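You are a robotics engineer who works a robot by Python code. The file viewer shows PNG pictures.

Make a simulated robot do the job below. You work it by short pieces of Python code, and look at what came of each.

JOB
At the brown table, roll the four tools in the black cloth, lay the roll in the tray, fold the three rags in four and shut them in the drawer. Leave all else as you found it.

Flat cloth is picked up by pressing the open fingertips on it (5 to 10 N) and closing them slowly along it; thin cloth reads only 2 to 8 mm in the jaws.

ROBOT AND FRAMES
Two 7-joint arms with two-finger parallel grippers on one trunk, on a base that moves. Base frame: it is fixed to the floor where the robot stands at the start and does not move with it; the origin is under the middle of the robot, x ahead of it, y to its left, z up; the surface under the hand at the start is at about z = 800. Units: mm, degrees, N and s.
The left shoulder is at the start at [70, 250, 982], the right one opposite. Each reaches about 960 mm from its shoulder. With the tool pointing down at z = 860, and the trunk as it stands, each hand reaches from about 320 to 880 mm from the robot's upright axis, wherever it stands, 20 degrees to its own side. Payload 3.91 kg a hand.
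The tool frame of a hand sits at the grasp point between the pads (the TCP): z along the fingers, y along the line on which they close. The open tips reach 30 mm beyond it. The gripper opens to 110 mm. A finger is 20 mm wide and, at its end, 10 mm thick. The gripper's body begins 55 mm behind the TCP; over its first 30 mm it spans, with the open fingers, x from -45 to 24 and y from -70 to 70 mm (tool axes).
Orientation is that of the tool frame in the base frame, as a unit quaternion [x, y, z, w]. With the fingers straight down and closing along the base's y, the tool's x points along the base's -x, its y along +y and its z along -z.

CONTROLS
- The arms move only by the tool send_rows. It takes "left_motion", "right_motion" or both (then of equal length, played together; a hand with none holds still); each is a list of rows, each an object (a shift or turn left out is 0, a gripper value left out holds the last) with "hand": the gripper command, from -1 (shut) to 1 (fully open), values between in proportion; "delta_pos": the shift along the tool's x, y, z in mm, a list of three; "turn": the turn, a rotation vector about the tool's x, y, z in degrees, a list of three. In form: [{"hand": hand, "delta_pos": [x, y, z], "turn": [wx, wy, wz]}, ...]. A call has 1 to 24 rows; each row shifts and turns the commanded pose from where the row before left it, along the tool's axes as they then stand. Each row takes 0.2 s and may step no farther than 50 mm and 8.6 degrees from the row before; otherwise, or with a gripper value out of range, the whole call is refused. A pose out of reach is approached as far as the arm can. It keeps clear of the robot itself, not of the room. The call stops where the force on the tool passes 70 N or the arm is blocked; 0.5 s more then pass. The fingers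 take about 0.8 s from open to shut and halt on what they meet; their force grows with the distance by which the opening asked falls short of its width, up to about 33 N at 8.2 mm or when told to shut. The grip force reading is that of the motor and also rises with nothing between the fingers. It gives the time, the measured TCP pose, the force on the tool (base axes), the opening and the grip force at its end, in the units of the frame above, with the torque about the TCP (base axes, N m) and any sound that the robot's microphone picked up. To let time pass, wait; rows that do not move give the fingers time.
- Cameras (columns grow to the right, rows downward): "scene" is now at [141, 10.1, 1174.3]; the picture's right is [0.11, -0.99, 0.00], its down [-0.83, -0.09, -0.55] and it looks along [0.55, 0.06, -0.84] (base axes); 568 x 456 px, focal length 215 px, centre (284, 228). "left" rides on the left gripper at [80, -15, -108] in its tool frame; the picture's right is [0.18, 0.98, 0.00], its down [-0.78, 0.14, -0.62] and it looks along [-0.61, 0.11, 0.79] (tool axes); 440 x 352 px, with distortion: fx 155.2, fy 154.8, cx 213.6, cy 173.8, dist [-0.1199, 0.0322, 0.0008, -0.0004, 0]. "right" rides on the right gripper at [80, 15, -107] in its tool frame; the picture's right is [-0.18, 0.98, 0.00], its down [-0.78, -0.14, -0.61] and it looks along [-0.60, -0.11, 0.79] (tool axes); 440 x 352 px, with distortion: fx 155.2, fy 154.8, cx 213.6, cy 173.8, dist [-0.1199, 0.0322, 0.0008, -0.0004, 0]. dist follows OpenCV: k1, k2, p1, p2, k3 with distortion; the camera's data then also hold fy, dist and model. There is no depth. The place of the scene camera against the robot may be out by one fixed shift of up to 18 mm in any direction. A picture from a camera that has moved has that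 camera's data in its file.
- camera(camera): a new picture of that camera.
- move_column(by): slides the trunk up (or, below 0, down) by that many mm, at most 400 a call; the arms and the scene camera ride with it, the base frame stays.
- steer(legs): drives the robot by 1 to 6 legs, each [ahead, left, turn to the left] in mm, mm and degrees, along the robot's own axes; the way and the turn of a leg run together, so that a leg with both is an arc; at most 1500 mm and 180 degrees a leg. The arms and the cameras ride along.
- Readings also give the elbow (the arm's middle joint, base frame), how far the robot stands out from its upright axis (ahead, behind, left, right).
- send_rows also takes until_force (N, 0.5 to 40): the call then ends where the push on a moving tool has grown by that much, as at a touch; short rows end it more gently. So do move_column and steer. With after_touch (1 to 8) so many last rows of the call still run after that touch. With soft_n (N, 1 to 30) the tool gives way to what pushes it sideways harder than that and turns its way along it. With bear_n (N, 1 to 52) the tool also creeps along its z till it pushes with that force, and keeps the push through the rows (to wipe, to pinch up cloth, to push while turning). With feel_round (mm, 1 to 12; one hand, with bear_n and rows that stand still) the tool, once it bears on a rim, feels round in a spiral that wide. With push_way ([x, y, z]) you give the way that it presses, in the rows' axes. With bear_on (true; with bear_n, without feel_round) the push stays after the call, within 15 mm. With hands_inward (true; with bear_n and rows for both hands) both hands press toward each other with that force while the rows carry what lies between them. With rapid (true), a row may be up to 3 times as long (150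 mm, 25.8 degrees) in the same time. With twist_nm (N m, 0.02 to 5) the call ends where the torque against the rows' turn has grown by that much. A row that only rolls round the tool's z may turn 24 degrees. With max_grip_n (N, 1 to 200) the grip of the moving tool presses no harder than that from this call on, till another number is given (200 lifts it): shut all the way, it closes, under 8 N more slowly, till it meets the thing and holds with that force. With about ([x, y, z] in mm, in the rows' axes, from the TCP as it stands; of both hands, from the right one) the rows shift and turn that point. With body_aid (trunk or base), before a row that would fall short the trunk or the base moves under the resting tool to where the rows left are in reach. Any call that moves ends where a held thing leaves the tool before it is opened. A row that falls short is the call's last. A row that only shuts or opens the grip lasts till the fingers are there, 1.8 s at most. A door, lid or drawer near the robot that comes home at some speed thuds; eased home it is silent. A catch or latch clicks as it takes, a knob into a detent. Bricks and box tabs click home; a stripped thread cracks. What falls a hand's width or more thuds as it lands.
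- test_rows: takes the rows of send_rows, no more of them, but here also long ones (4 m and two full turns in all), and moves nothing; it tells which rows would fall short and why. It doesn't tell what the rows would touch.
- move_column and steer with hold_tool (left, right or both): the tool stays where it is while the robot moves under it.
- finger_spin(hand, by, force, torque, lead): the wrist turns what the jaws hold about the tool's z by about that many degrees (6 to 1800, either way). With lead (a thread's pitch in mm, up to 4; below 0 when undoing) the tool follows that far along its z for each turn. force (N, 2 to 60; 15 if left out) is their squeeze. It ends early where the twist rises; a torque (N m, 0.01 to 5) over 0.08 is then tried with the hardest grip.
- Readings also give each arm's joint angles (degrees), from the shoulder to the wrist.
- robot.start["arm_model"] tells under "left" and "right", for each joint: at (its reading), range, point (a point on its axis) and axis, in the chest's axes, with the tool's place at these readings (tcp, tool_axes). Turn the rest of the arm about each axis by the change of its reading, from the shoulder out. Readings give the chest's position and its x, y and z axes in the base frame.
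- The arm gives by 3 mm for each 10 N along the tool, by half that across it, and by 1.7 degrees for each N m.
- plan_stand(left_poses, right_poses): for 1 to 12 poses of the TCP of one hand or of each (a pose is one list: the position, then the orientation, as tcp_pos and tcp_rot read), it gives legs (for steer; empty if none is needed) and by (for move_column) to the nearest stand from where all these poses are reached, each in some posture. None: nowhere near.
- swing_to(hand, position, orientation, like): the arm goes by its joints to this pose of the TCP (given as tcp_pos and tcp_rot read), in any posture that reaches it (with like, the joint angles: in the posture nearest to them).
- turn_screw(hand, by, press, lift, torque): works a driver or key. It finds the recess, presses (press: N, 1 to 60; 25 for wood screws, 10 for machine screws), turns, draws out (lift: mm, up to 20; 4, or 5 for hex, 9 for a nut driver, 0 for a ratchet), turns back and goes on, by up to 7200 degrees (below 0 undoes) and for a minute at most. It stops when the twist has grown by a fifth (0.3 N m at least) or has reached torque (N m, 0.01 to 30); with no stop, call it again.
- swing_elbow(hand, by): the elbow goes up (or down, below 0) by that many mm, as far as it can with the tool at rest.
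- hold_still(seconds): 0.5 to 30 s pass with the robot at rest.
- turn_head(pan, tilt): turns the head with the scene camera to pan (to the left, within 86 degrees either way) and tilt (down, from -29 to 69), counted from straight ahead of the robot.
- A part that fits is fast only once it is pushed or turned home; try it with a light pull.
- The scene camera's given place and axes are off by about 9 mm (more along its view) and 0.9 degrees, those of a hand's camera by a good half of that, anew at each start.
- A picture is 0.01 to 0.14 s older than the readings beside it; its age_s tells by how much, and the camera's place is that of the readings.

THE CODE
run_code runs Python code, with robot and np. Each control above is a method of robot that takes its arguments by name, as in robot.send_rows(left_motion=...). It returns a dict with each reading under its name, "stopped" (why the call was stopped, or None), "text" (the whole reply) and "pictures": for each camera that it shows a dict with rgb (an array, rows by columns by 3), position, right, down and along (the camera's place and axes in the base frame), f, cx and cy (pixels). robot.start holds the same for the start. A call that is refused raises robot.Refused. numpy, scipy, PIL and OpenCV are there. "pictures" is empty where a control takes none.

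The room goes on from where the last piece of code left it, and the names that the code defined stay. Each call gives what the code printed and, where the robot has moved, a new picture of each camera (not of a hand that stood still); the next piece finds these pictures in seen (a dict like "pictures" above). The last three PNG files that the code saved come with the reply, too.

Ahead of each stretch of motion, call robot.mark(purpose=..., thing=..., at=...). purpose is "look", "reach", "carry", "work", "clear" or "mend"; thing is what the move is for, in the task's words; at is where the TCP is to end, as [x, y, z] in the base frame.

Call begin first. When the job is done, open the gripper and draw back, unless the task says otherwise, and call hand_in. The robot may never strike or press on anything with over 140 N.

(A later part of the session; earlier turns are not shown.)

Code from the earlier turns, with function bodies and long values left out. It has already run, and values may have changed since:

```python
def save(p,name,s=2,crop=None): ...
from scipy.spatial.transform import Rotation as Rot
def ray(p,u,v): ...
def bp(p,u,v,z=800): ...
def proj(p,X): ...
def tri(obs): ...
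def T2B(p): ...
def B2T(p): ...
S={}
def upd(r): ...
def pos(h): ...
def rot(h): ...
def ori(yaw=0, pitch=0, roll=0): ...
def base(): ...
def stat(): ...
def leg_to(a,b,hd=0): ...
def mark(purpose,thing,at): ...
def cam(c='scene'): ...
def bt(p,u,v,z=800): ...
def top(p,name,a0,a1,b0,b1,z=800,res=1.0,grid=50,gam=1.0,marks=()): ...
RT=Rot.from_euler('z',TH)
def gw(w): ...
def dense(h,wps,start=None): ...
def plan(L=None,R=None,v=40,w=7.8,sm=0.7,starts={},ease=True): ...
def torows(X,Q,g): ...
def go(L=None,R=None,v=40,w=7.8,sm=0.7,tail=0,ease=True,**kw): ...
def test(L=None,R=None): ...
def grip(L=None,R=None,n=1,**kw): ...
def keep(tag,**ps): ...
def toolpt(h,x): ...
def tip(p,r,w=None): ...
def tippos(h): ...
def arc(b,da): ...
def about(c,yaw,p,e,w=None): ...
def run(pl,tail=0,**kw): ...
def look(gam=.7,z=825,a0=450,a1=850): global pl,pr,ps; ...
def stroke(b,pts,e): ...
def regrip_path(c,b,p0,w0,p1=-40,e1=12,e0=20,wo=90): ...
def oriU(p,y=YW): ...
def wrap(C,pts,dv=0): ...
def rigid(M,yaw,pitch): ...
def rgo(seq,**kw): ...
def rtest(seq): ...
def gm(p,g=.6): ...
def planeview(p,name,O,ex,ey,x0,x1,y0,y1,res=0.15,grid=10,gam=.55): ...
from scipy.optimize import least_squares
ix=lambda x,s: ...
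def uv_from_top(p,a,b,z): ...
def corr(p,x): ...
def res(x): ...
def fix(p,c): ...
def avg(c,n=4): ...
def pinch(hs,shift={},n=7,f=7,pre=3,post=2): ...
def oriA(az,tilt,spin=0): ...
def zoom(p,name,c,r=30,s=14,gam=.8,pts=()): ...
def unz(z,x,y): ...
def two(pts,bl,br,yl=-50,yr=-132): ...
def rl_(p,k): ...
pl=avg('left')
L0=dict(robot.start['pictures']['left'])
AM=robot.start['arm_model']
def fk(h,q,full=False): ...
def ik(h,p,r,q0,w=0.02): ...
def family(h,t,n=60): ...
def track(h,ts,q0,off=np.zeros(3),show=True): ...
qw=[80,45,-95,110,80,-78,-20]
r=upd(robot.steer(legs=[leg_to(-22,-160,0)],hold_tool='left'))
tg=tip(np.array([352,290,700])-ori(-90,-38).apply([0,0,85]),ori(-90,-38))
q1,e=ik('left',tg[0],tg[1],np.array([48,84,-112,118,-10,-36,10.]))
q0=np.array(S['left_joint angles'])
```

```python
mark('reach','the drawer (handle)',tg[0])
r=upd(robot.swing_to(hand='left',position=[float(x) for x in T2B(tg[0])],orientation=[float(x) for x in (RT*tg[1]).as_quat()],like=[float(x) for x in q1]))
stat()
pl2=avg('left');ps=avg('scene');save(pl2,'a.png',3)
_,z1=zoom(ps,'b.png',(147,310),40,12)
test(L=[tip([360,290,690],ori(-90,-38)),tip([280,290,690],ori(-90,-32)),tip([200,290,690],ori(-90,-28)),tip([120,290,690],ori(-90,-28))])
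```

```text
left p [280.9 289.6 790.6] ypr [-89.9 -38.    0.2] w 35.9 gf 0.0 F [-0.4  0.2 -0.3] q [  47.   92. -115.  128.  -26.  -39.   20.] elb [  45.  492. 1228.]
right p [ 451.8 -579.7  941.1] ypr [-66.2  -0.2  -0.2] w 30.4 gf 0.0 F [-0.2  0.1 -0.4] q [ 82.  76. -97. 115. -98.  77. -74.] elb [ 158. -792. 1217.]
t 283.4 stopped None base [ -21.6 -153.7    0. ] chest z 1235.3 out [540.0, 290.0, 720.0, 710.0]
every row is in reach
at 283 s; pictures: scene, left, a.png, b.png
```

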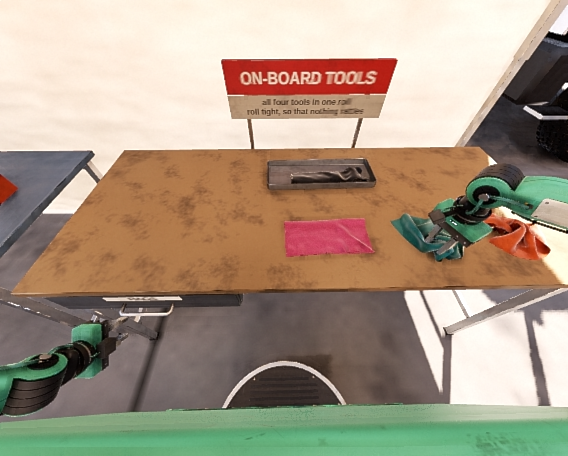

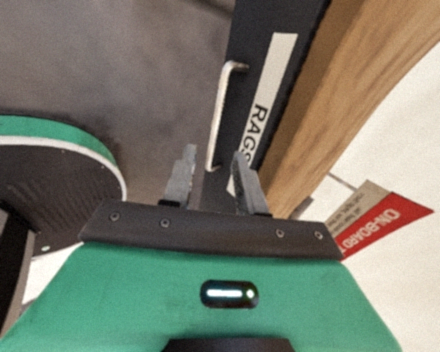

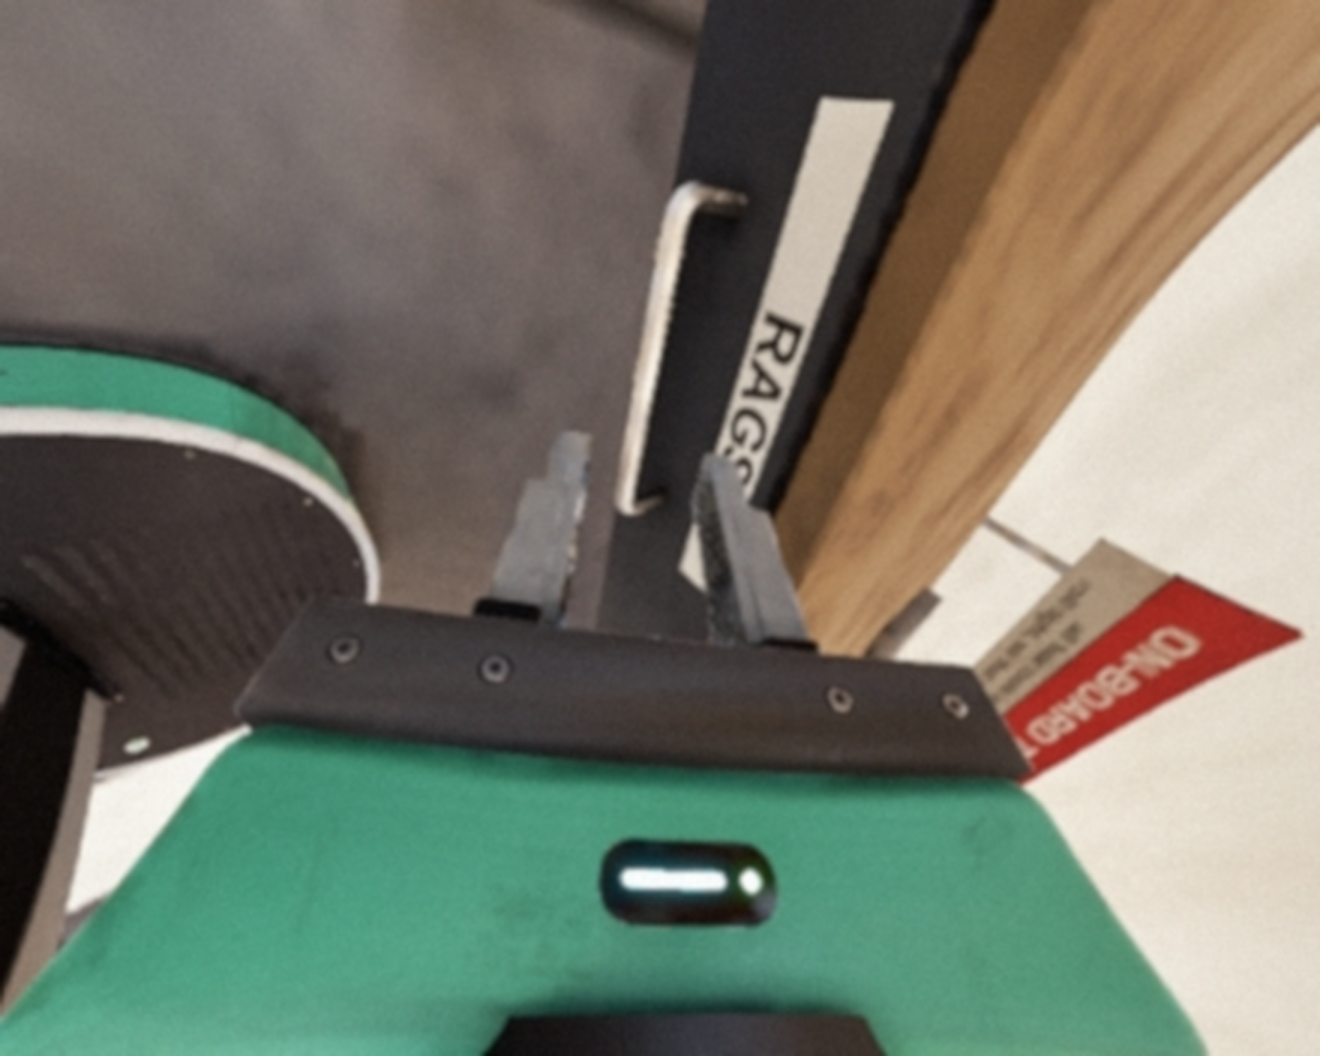

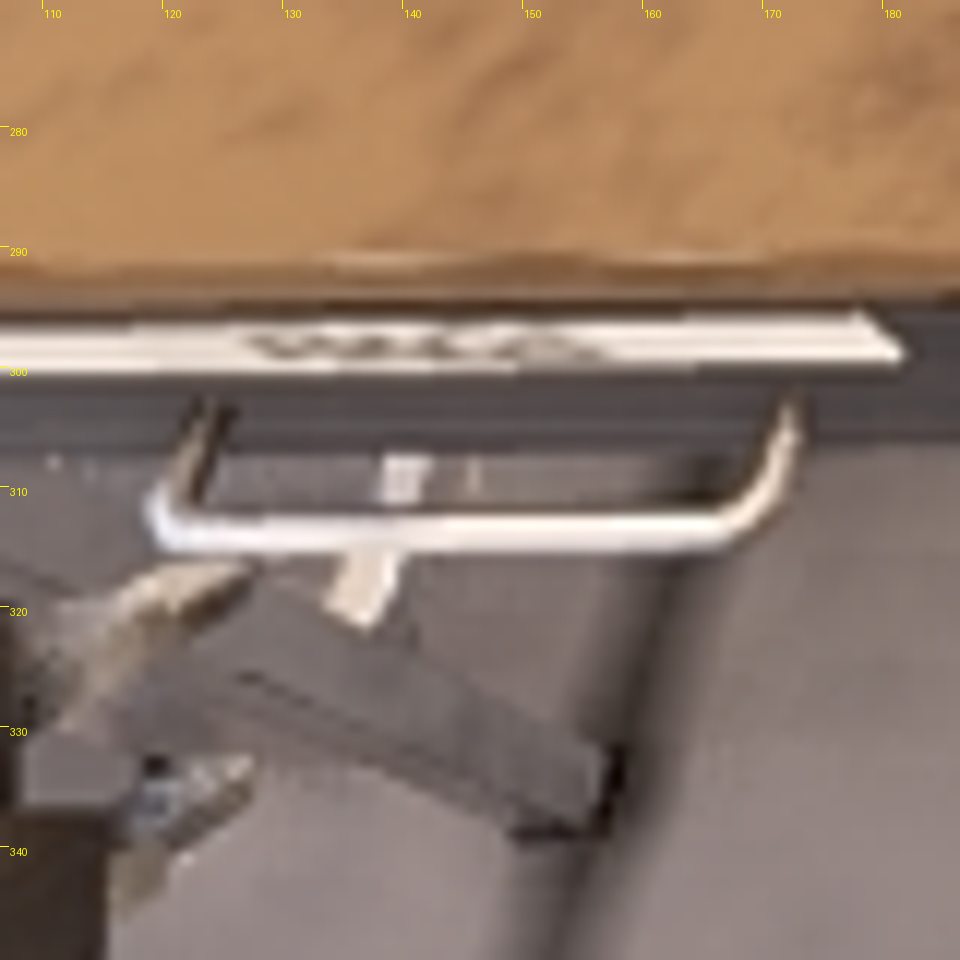

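```python
for o in ([(ps,120,313),(pl2,ix(685,3),ix(198,3)),(pl,ix(697,3),ix(226,3)),(L0,ix(742,4),30+ix(392,4))],[(ps,169,313),(pl2,ix(626,3),ix(506,3)),(pl,ix(628,3),ix(555,3)),(L0,ix(378,4),30+ix(208,4))]):
    X=tri(o);print(B2T(X),[np.round(proj(p,X)-[u,v],1) for p,u,v in o])
    X=tri(o[:2]);print('  ',B2T(X))
print('post',B2T(tri([(ps,124.5,303),(pl2,ix(742,3),ix(203,3))])))
```

```text
[354.1 363.3 701.8] [array([-0.4,  1.2]), array([-2.3,  5.8]), array([-0.6, -0.6]), array([1.7, 4.6])]
   [361.  369.5 695. ]
[354.3 207.  703.4] [array([-0.1, -0.4]), array([-1.3,  2.2]), array([-0.4, -0. ]), array([2.4, 2.5])]
   [356.  209.  700.7]
post [394.9 371.3 694.9]
at 283 s; pictures: none, as the robot has not moved
```

```python
rh=ori(-90,-42);HB=np.array([356,288,699.]);dz=rh.apply([0,0,1])
mark('reach','the drawer (handle)',HB-dz*17)
go(L=[tip(HB-dz*25,rh,31),tip(HB+dz*13,rh,31)],v=[18,10])
stat()
grip(L=0,n=1)
stat();save(cam('left'),'a.png',2)
```

```text
left p [345.5 288.4 711.6] ypr [-90.  -41.9  -0. ] w 32.8 gf 0.1 F [-0.3 -0.2 -0.2] q [  44.   78. -113.  113.  -32.  -41.   31.] elb [ 116.  478. 1156.]
right p [ 451.9 -579.7  941.1] ypr [-66.2  -0.2  -0.2] w 30.4 gf 0.1 F [-0.4  0.1 -0.3] q [ 82.  76. -97. 115. -98.  77. -74.] elb [ 157. -792. 1217.]
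t 285.6 stopped None base [ -21.6 -153.7    0. ] chest z 1235.3 out [540.0, 290.0, 710.0, 710.0]
left p [344.3 288.3 711.4] ypr [-90.  -41.7  -0. ] w 11.7 gf 33.3 F [-2.  -0.6  0. ] q [  44.   78. -113.  113.  -32.  -40.   31.] elb [ 116.  478. 1156.]
right p [ 451.8 -579.6  941.2] ypr [-66.2  -0.2  -0.2] w 30.4 gf 0.0 F [-0.2  0.  -0.4] q [ 82.  76. -97. 115. -98.  77. -74.] elb [ 158. -792. 1217.]
t 286.6 stopped None base [ -21.6 -153.7    0. ] chest z 1235.3 out [540.0, 290.0, 710.0, 710.0]
at 287 s; pictures: scene, left, a.png
```

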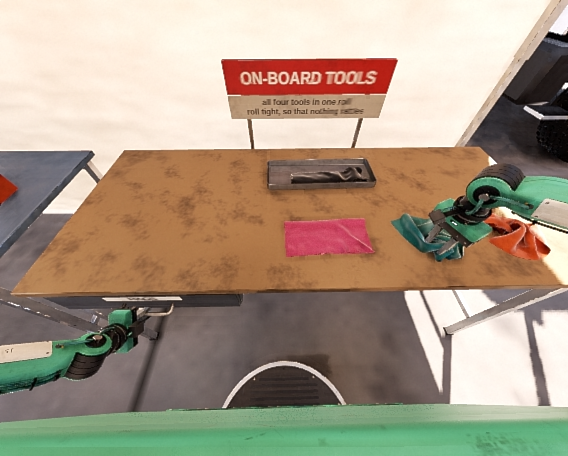

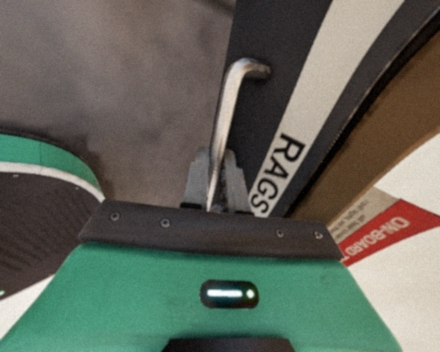

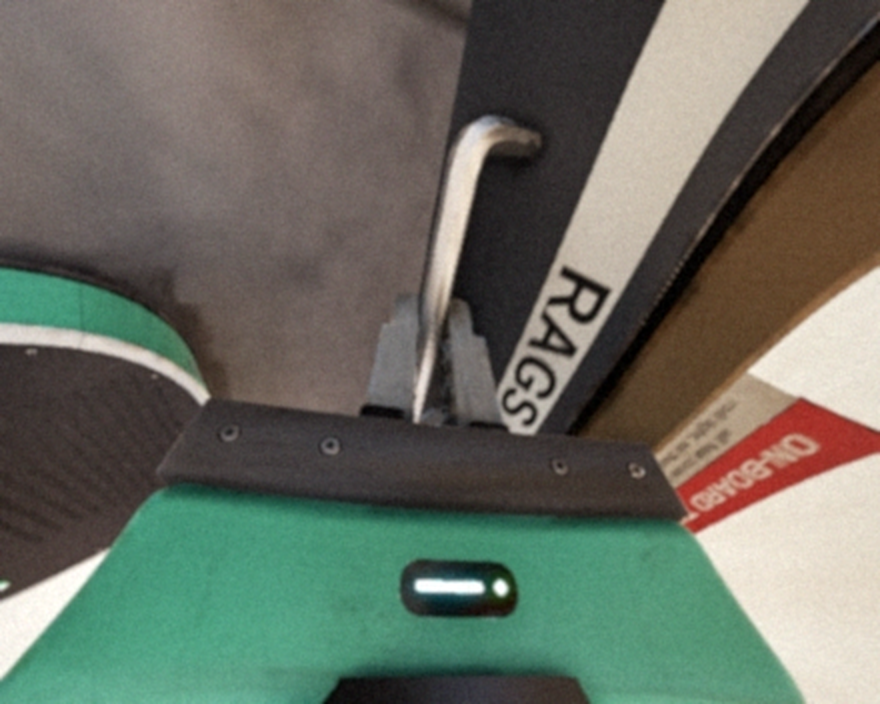

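```python
HP=pos('left').copy()
test(L=[(HP+[-80,0,0],None),(HP+[-160,0,0],None),(HP+[-245,0,0],None)])
mark('work','the drawer (pull open)',HP+[-240,0,0])
go(L=[(HP+[-20,0,0],None),(HP+[-200,0,0],None),(HP+[-240,0,0],None)],v=[7,16,8],sm=0,soft_n=8)
stat()
ps=avg('scene');top(ps,'a.png',80,480,-80,660,res=0.6,z=720,grid=50,gam=.7)
```

```text
every row is in reach
left p [105.4 290.6 712. ] ypr [-89.9 -42.2   0.3] w 11.7 gf 33.1 F [2.7 5.6 4.6] q [  18.   81. -122.  117.  -65.  -65.   51.] elb [  64.  484. 1156.]
right p [ 451.9 -579.4  941.2] ypr [-66.2  -0.2  -0.2] w 30.4 gf 0.0 F [-0.3 -0.1 -0.4] q [ 82.  76. -97. 115. -98.  77. -74.] elb [ 158. -792. 1217.]
t 291.2 stopped None base [ -21.7 -153.6    0. ] chest z 1235.3 out [540.0, 290.0, 720.0, 710.0]
at 291 s; pictures: scene, left, a.png
```

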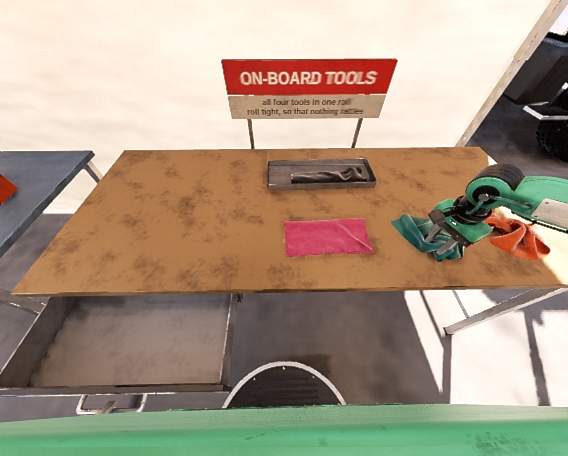

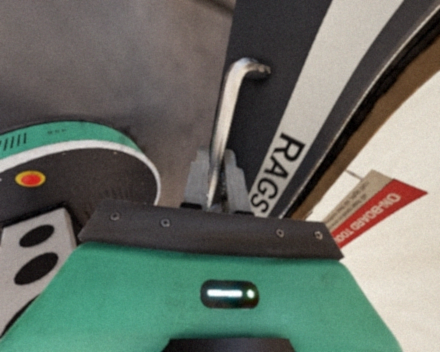

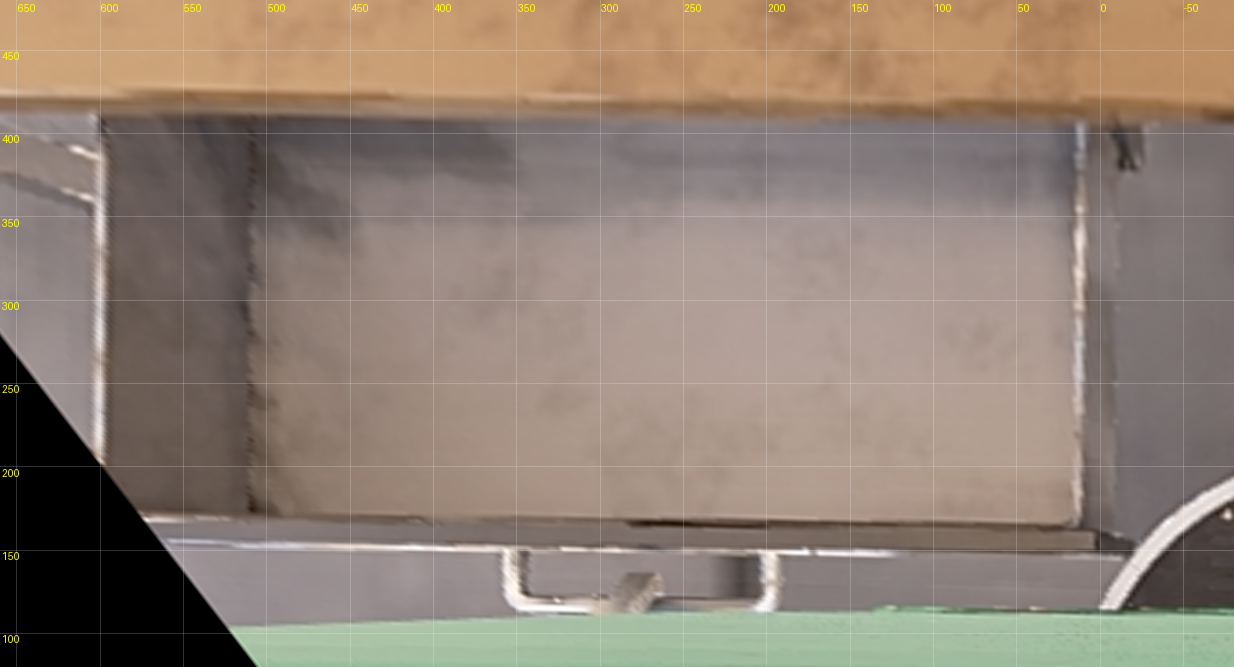

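```python
import inspect
stat()
p=avg('scene',4); save(p,'s.png') if True else None
top(p,'t.png',100,900,-1150,650,800.5)
```

```text
left p [105.4 290.6 712. ] ypr [-89.9 -42.2   0.3] w 11.7 gf 33.1 F [2.7 5.6 4.6] q [  18.   81. -122.  117.  -65.  -65.   51.] elb [  64.  484. 1156.]
right p [ 451.9 -579.4  941.2] ypr [-66.2  -0.2  -0.2] w 30.4 gf 0.0 F [-0.3 -0.1 -0.4] q [ 82.  76. -97. 115. -98.  77. -74.] elb [ 158. -792. 1217.]
t 291.2 stopped None base [ -21.7 -153.6    0. ] chest z 1235.3 out [540.0, 290.0, 720.0, 710.0]
at 291 s; pictures: s.png, t.png
```

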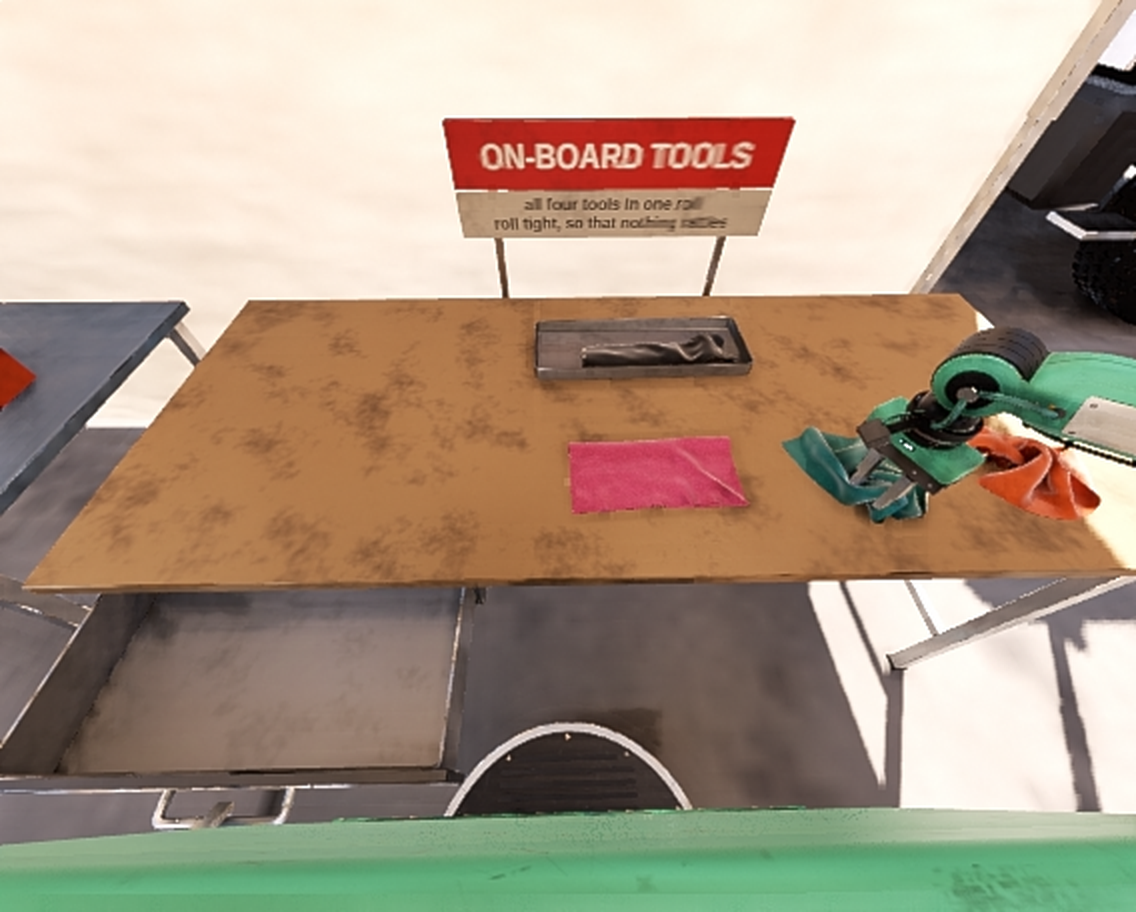

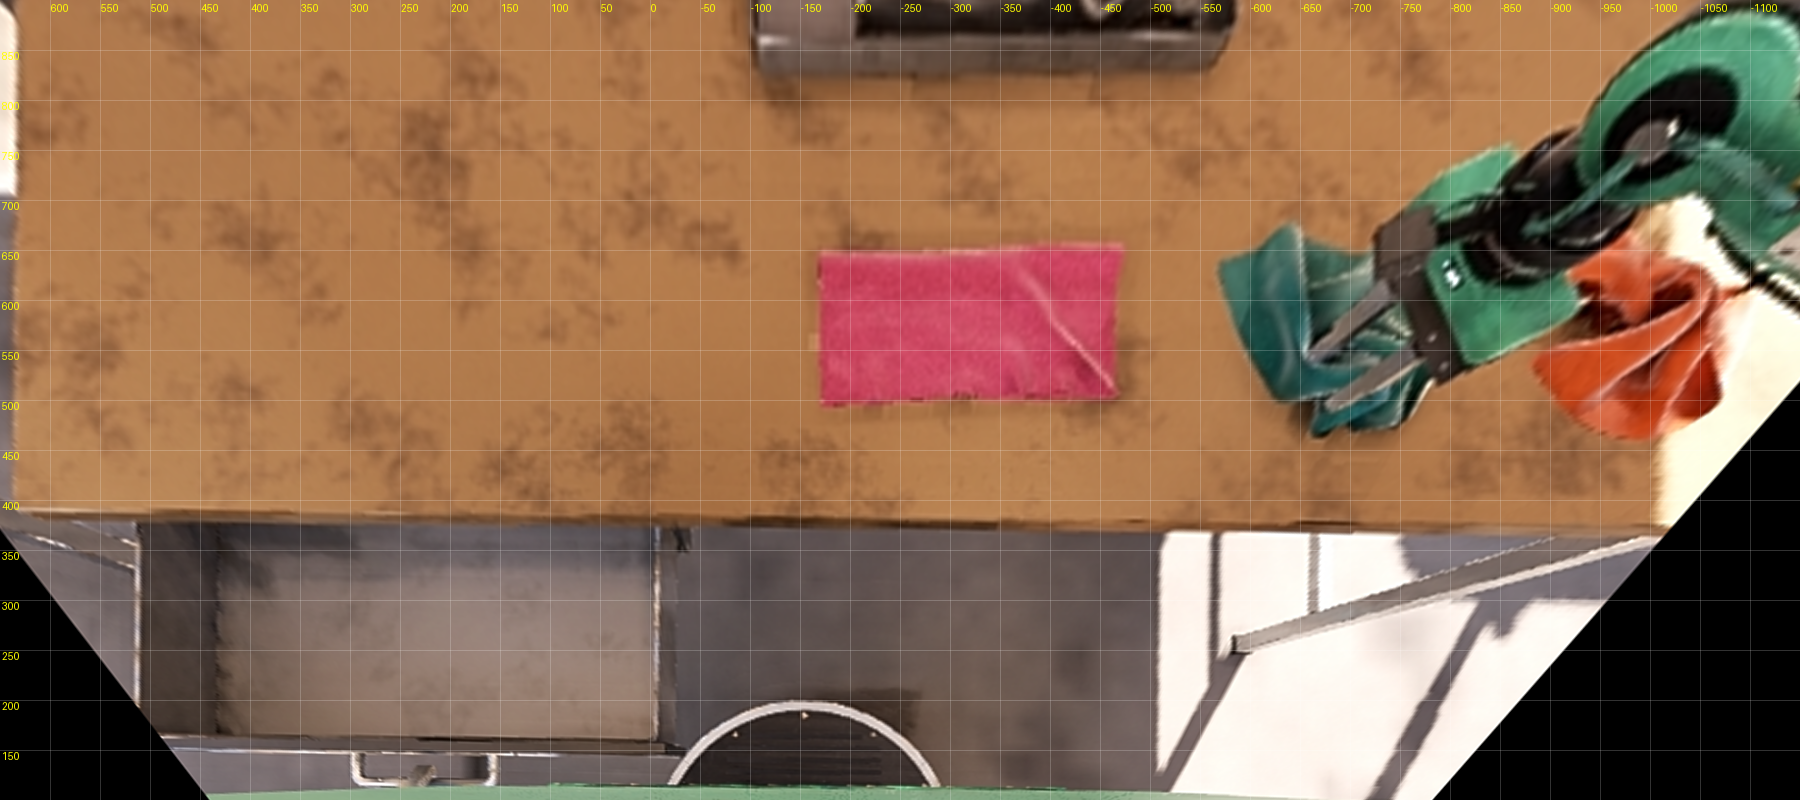

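```python
p0=pos('left');r0=rot('left')
W=[(p0+r0.apply([0,0,-35]),r0,31),([115,275,830],ori(-82,-32),34),([330,110,935],ori(-45,-8),42),([530,-240,915],ori(-8,0),50),([574,-317,865],ori(0,0),50)]
test(L=W)
def dn(ws,n=4):
    from scipy.spatial.transform import Slerp
    out=[]
    for x,y in zip(ws[:-1],ws[1:]):
        s=Slerp([0,1],Rot.concatenate([x[1],y[1]]))
        for t in np.arange(1,n+1)/n: out.append((np.array(x[0])*(1-t)+np.array(y[0])*t,s(t)))
    return out
res=track('left',dn([(p0,r0)]+W),S['left_joint angles'])
for x in res: print(x)
q1=res[-1][2]
print('--- to the drawer')
W2=[([574,-317,831],ori(0,0)),([574,-317,1000],ori(0,0)),([400,200,1000],ori(0,0)),([280,500,900],ori(0,0)),tip([280,520,780],ori(0,0,0))[:2],tip([285,470,700],ori(0,0,15))[:2],tip([290,400,662],ori(0,0,35))[:2]]
print(ori(0,0,35).apply([0,0,1]))
for x in track('left',dn(W2,2),q1): print(x)
print('--- other way')
W3=[([574,-317,831],ori(0,0)),([574,-317,1000],ori(0,0)),([400,-50,1000],ori(0,0)),([280,70,900],ori(0,0)),tip([280,70,780],ori(0,0,0))[:2],tip([285,130,700],ori(0,0,-15))[:2],tip([290,190,662],ori(0,0,-35))[:2],tip([290,355,662],ori(0,0,-35))[:2]]
for x in track('left',dn(W3,2),q1): print(x)
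print(AM['left']['range'])
```

```text
left hand would fall short: row 3, 4, 5 (row 3: joint 4 at its end (1 is at the shoulder); short by 255.0 mm and 39.0 degrees; another posture of the arm reaches the last pose; with body_aid the robot looks for a place from which the rows are in reach)
(0, 26, array([  14.,   82., -117.,  118.,  -66.,  -64.,   50.]))
(0, 25, array([  13.,   83., -117.,  119.,  -66.,  -65.,   50.]))
(0, 24, array([  12.,   84., -117.,  120.,  -67.,  -66.,   51.]))
(0, 24, array([  11.,   84., -117.,  120.,  -68.,  -66.,   51.]))
(0, 19, array([  12.,   89., -116.,  125.,  -65.,  -62.,   49.]))
(0, 14, array([  13.,   93., -115.,  130.,  -62.,  -58.,   48.]))
(0, 9, array([  14.,   97., -113.,  135.,  -58.,  -54.,   46.]))
(0, 5, array([  15.,  102., -110.,  139.,  -52.,  -49.,   44.]))
(23, 0, array([  51.,  103., -127.,  144.,  -17.,  -44.,   22.]))
(48, 0, array([  85.,   94., -140.,  144.,   20.,  -54.,   11.]))
(35, 0, array([  96.,   76., -136.,  144.,   45.,  -65.,   26.]))
(0, 1, array([  91.,   68., -118.,  143.,   60.,  -73.,   36.]))
(0, 10, array([  89.,   48., -111.,  134.,   67.,  -75.,   54.]))
(0, 24, array([  86.,   33., -106.,  120.,   74.,  -76.,   64.]))
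(0, 37, array([  84.,   19., -103.,  104.,   79.,  -78.,   69.]))
(0, 29, array([ 82.,   6., -99.,  84.,  83., -79.,  71.]))
(0, 26, array([ 79.,   3., -96.,  78.,  80., -81.,  71.]))
(0, 23, array([ 75.,  -0., -94.,  72.,  77., -82.,  70.]))
(0, 19, array([ 73.,  -4., -92.,  66.,  75., -83.,  69.]))
(0, 15, array([ 72.,  -8., -91.,  59.,  74., -82.,  68.]))
--- to the drawer
[ 0.   0.6 -0.8]
(0, 16, array([ 76.,  -7., -90.,  62.,  77., -85.,  70.]))
(0, 17, array([ 87.,  -6., -93.,  66.,  88., -87.,  72.]))
(0, 30, array([ 88.,  34., -95., 111.,  86., -85.,  78.]))
(0, 16, array([ 88.,  77., -96., 128.,  85., -84.,  52.]))
(0, 21, array([  84.,   98., -101.,  123.,   81.,  -75.,   26.]))
(0, 37, array([  82.,  108., -107.,  107.,   85.,  -66.,   -0.]))
(0, 34, array([  80.,  104., -113.,  102.,   85.,  -58.,   -1.]))
(0, 30, array([  77.,  100., -117.,   97.,   87.,  -50.,   -2.]))
(0, 30, array([  69.,   94., -117.,  101.,   70.,  -45.,   18.]))
(0, 30, array([  62.,   87., -117.,  102.,   52.,  -46.,   40.]))
(0, 30, array([  58.,   80., -117.,  106.,   37.,  -57.,   59.]))
(0, 30, array([  54.,   70., -117.,  106.,   30.,  -71.,   71.]))
--- other way
(0, 16, array([ 76.,  -7., -90.,  62.,  77., -85.,  70.]))
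(0, 17, array([ 87.,  -6., -93.,  66.,  88., -87.,  72.]))
(0, 30, array([ 88.,  16., -95., 101.,  87., -85.,  85.]))
(0, 17, array([ 89.,  38., -96., 127.,  85., -85.,  89.]))
(0, 7, array([  83.,   48., -102.,  137.,   74.,  -82.,   91.]))
(2, 0, array([  83.,   59., -117.,  144.,   60.,  -74.,   90.]))
(0, 4, array([  75.,   58., -117.,  140.,   53.,  -72.,   90.]))
(0, 9, array([  69.,   56., -117.,  135.,   47.,  -70.,   90.]))
(0, 15, array([  64.,   64., -117.,  129.,   46.,  -55.,   80.]))
(0, 23, array([  59.,   69., -117.,  121.,   51.,  -39.,   67.]))
(0, 30, array([  57.,   73., -117.,  113.,   75.,  -25.,   39.]))
(0, 42, array([  41.,   74., -101.,  102.,  117.,  -25.,   -9.]))
(0, 31, array([ 36.,  78., -96.,  94., 133., -33., -28.]))
(0, 26, array([ 21.,  80., -78.,  83., 138., -45., -38.]))
[[-66.0, 170.0], [-23.0, 147.0], [-147.0, 147.0], [2.0, 144.0], [-164.0, 164.0], [-115.0, 115.0], [-172.0, 172.0]]
at 291 s; pictures: scene
```

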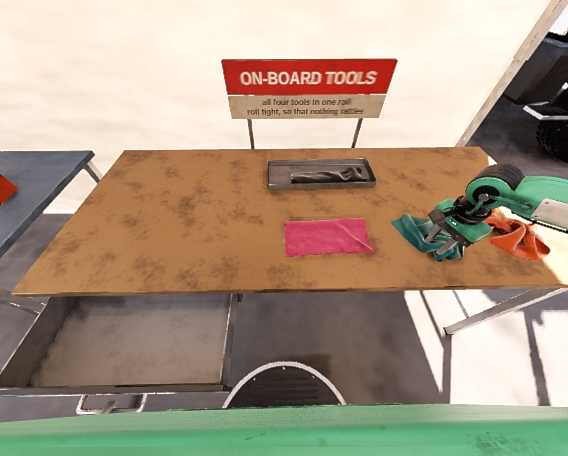

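```python
W=[(p0+r0.apply([0,0,-35]),r0,31),([125,315,815],ori(-80,-30),34),([300,335,875],ori(-58,-10),38),([470,130,910],ori(-32,-2),44),([555,-230,900],ori(-6,0),50),([574,-317,868],ori(0,0),50)]
test(L=W)
res=track('left',dn([(p0,r0)]+W),S['left_joint angles'])
print([(x[0],x[1]) for x in res])
```

```text
every row is in reach
[(0, 26), (0, 25), (0, 24), (0, 24), (0, 20), (0, 16), (0, 13), (0, 10), (0, 8), (0, 8), (0, 11), (0, 15), (0, 15), (0, 17), (0, 9), (0, 4), (16, 0), (81, 0), (151, 0), (224, 0), (246, 0), (267, 0), (288, 0), (310, 0)]
at 291 s; pictures: scene
```

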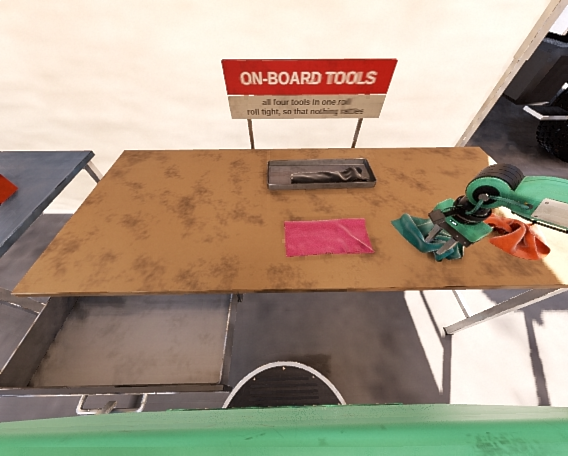

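```python
for x in res[::2]: print(x)
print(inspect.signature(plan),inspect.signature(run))
mark('clear','drawer handle',W[0][0])
grip(L=31,n=2)
mark('reach','pink rag',[574,-317,868])
r=go(L=W[:4],v=[14,30,45,45])
stat()
test(L=W[4:])
```

```text
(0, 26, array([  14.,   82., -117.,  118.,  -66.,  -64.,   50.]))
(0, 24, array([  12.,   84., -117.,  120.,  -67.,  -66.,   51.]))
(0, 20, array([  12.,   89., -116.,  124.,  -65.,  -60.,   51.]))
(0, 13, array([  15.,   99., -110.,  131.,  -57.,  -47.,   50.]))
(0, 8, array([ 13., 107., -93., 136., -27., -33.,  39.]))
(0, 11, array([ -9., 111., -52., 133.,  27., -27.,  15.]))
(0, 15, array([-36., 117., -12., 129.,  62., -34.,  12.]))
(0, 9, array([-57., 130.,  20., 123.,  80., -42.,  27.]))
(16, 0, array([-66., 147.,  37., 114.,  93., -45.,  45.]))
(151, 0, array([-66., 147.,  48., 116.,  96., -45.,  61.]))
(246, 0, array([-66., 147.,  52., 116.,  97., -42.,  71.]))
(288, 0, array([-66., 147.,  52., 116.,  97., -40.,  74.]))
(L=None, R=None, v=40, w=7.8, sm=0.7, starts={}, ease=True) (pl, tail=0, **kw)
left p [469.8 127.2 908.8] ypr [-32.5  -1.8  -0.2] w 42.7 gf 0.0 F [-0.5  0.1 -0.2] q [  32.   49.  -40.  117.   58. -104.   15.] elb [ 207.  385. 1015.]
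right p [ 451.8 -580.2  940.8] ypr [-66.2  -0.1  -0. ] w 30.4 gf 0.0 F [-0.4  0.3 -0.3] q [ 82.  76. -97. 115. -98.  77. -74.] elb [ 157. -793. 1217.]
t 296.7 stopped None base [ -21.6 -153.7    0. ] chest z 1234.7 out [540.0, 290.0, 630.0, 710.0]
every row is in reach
at 297 s; pictures: scene, left
```

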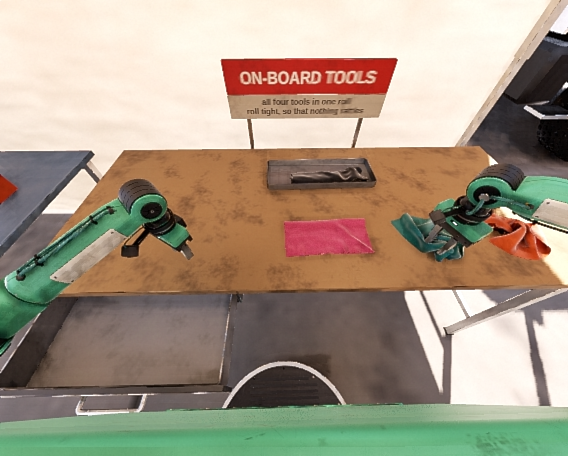

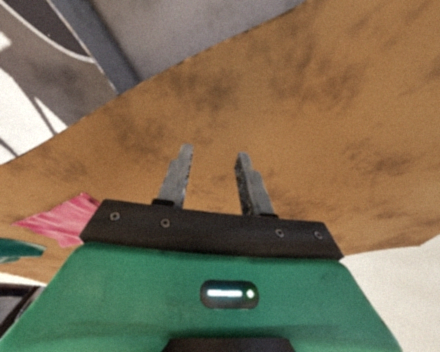

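```python
r=go(L=W[4:],v=[45,25])
stat()
pl=avg('left',4);ps=avg('scene',4)
top(pl,'l.png',440,720,-520,-120,802,res=0.4,grid=20,gam=.8,marks=[pos('left')])
top(ps,'t.png',440,720,-520,-120,802,res=0.4,grid=20,gam=.8,marks=[pos('left')])
```

```text
left p [ 575.9 -316.8  869.9] ypr [ 0.1 -0.2  0. ] w 48.6 gf 0.0 F [-0.4 -0.1 -0.2] q [ 58. -10. -68.  61.  49. -96.  62.] elb [ 385.    5. 1037.]
right p [ 452.  -580.6  940.7] ypr [-66.2  -0.1  -0. ] w 30.4 gf 0.0 F [-0.6 -0.  -0.3] q [ 82.  76. -97. 115. -99.  77. -74.] elb [ 157. -793. 1217.]
t 299.9 stopped None base [ -21.6 -153.7    0. ] chest z 1234.7 out [650.0, 290.0, 320.0, 710.0]
at 300 s; pictures: scene, left, l.png, t.png
```

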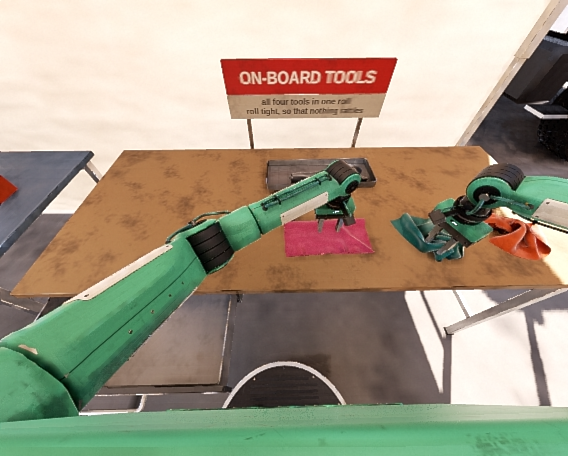

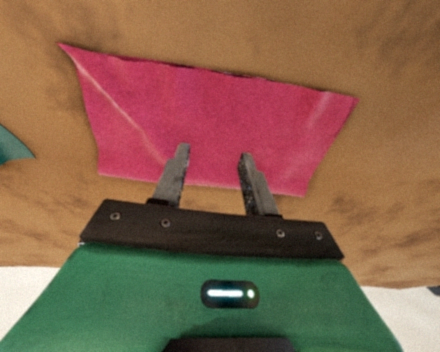

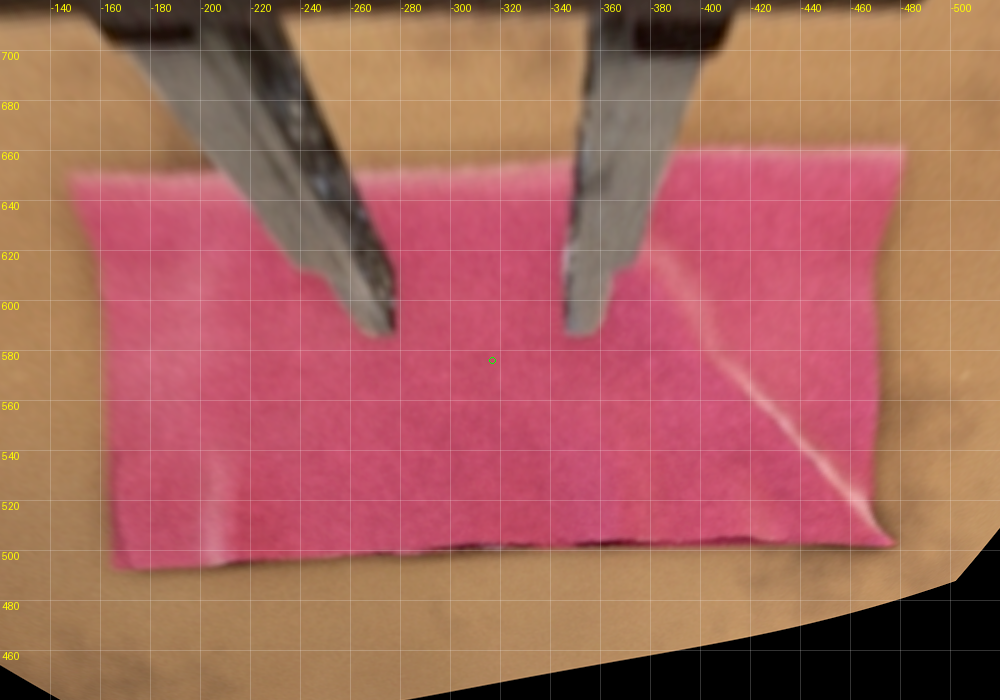

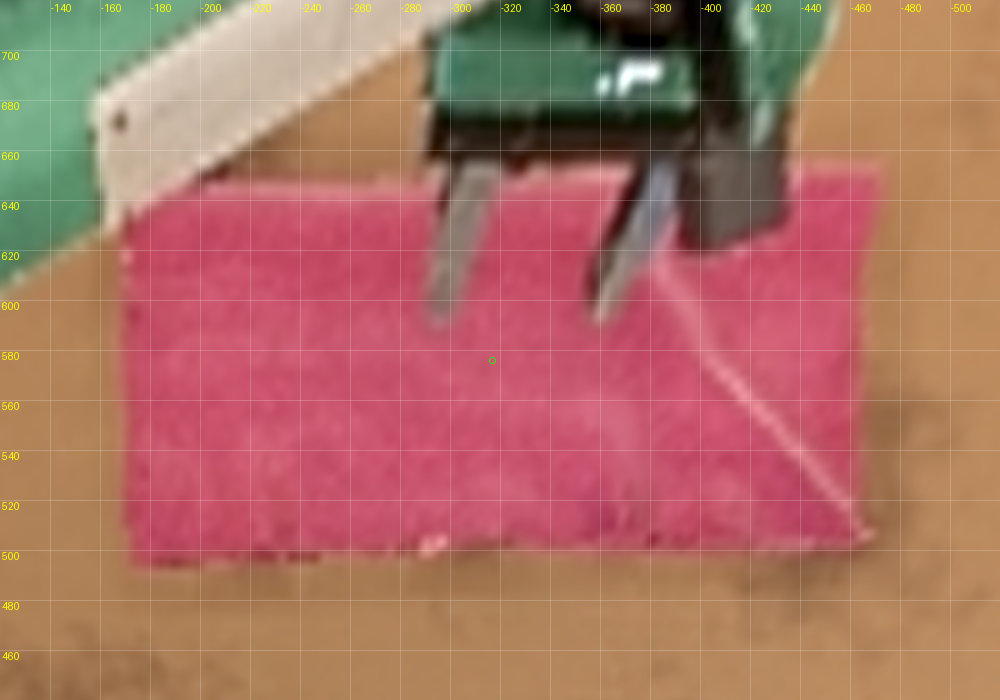

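```python
r=go(L=[([576,-316.5,838],ori(1.7,0),50)],v=16)
mark('work','pink rag',[576,-316.5,832])
r=pinch(['left'],n=9,f=8)
stat()
pl=avg('left',4)
top(pl,'l.png',440,720,-520,-120,802,res=0.4,grid=20,gam=.8,marks=[pos('left')])
```

```text
left p [ 576.2 -316.9  832.9] ypr [ 1.9  0.1 -0.2] w 3.6 gf 32.7 F [-0.4 -1.   6.2] q [ 57. -10. -69.  57.  48. -92.  62.] elb [ 378.    0. 1027.]
right p [ 451.7 -580.8  940.7] ypr [-66.2  -0.3   0. ] w 30.4 gf 0.0 F [-0.6  0.2 -0.3] q [ 82.  76. -97. 115. -98.  77. -74.] elb [ 157. -793. 1217.]
t 304.6 stopped None base [ -21.6 -153.7    0. ] chest z 1234.6 out [650.0, 290.0, 320.0, 710.0]
at 305 s; pictures: scene, left, l.png
```

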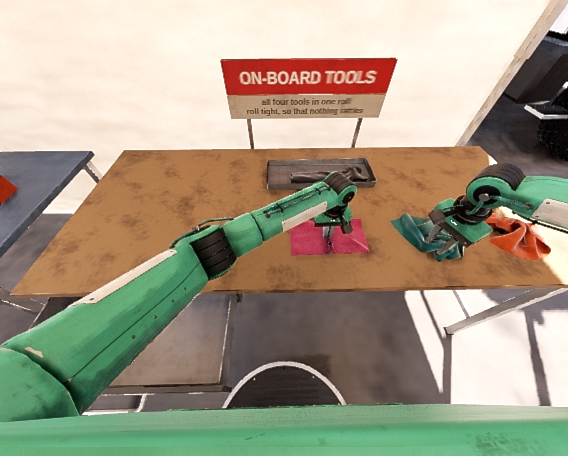

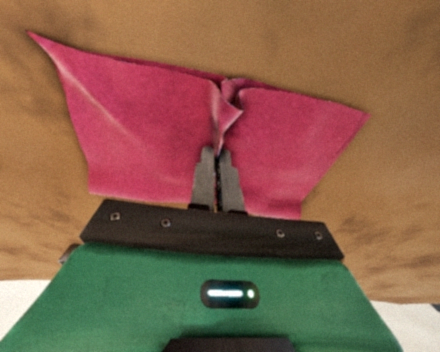

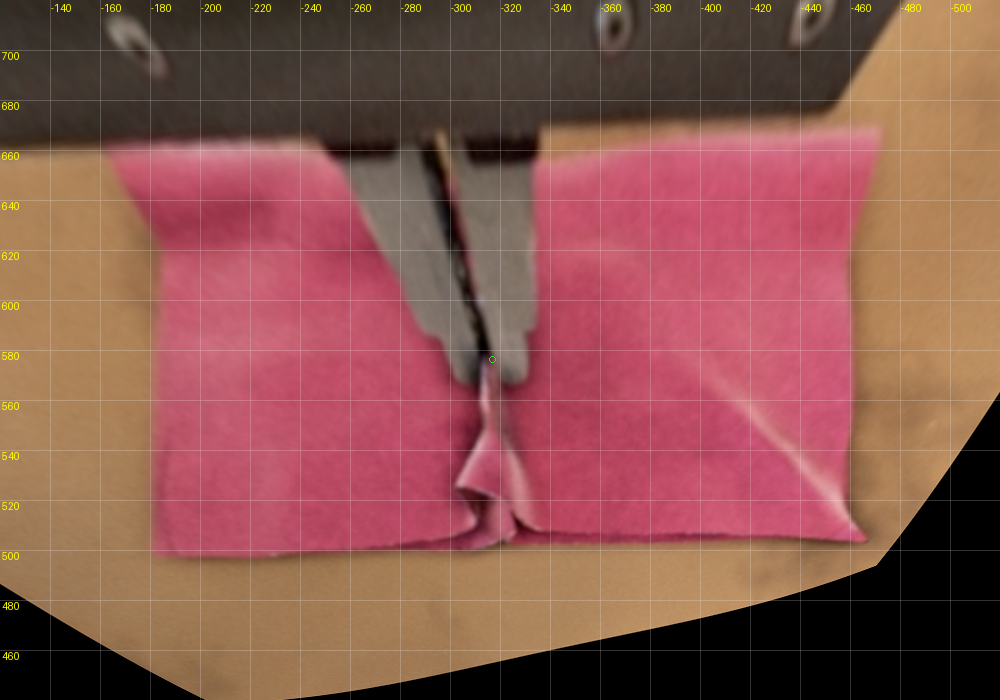

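```python
mark('work','pink rag',[560,-300,1005])
r=go(L=[([576,-317,900],ori(1.7,0)),([560,-300,1005],ori(0,0))],v=[14,18],tail=2)
stat()
ps=avg('scene',4);pl=avg('left',4);pr=avg('right',4)
zoom(ps,'z.png',proj(ps,T2B([560,-300,920])),r=50,s=9)
save(pl,'l.png');save(pr,'r.png')
```

```text
left p [ 559.5 -300.2 1002. ] ypr [-0.1  0.  -0. ] w 3.6 gf 32.5 F [-0.2 -0.3 -0.6] q [  71.   -4.  -70.   74.   65. -104.   72.] elb [ 426.   40. 1112.]
right p [ 452.  -580.8  940.7] ypr [-66.2  -0.3   0. ] w 30.4 gf 0.1 F [-0.2  0.1 -0.4] q [ 82.  76. -97. 115. -98.  77. -74.] elb [ 157. -793. 1216.]
t 307.8 stopped None base [ -21.6 -153.7    0. ] chest z 1234.4 out [630.0, 290.0, 310.0, 710.0]
at 310 s; pictures: scene, left, z.png, l.png, r.png
```

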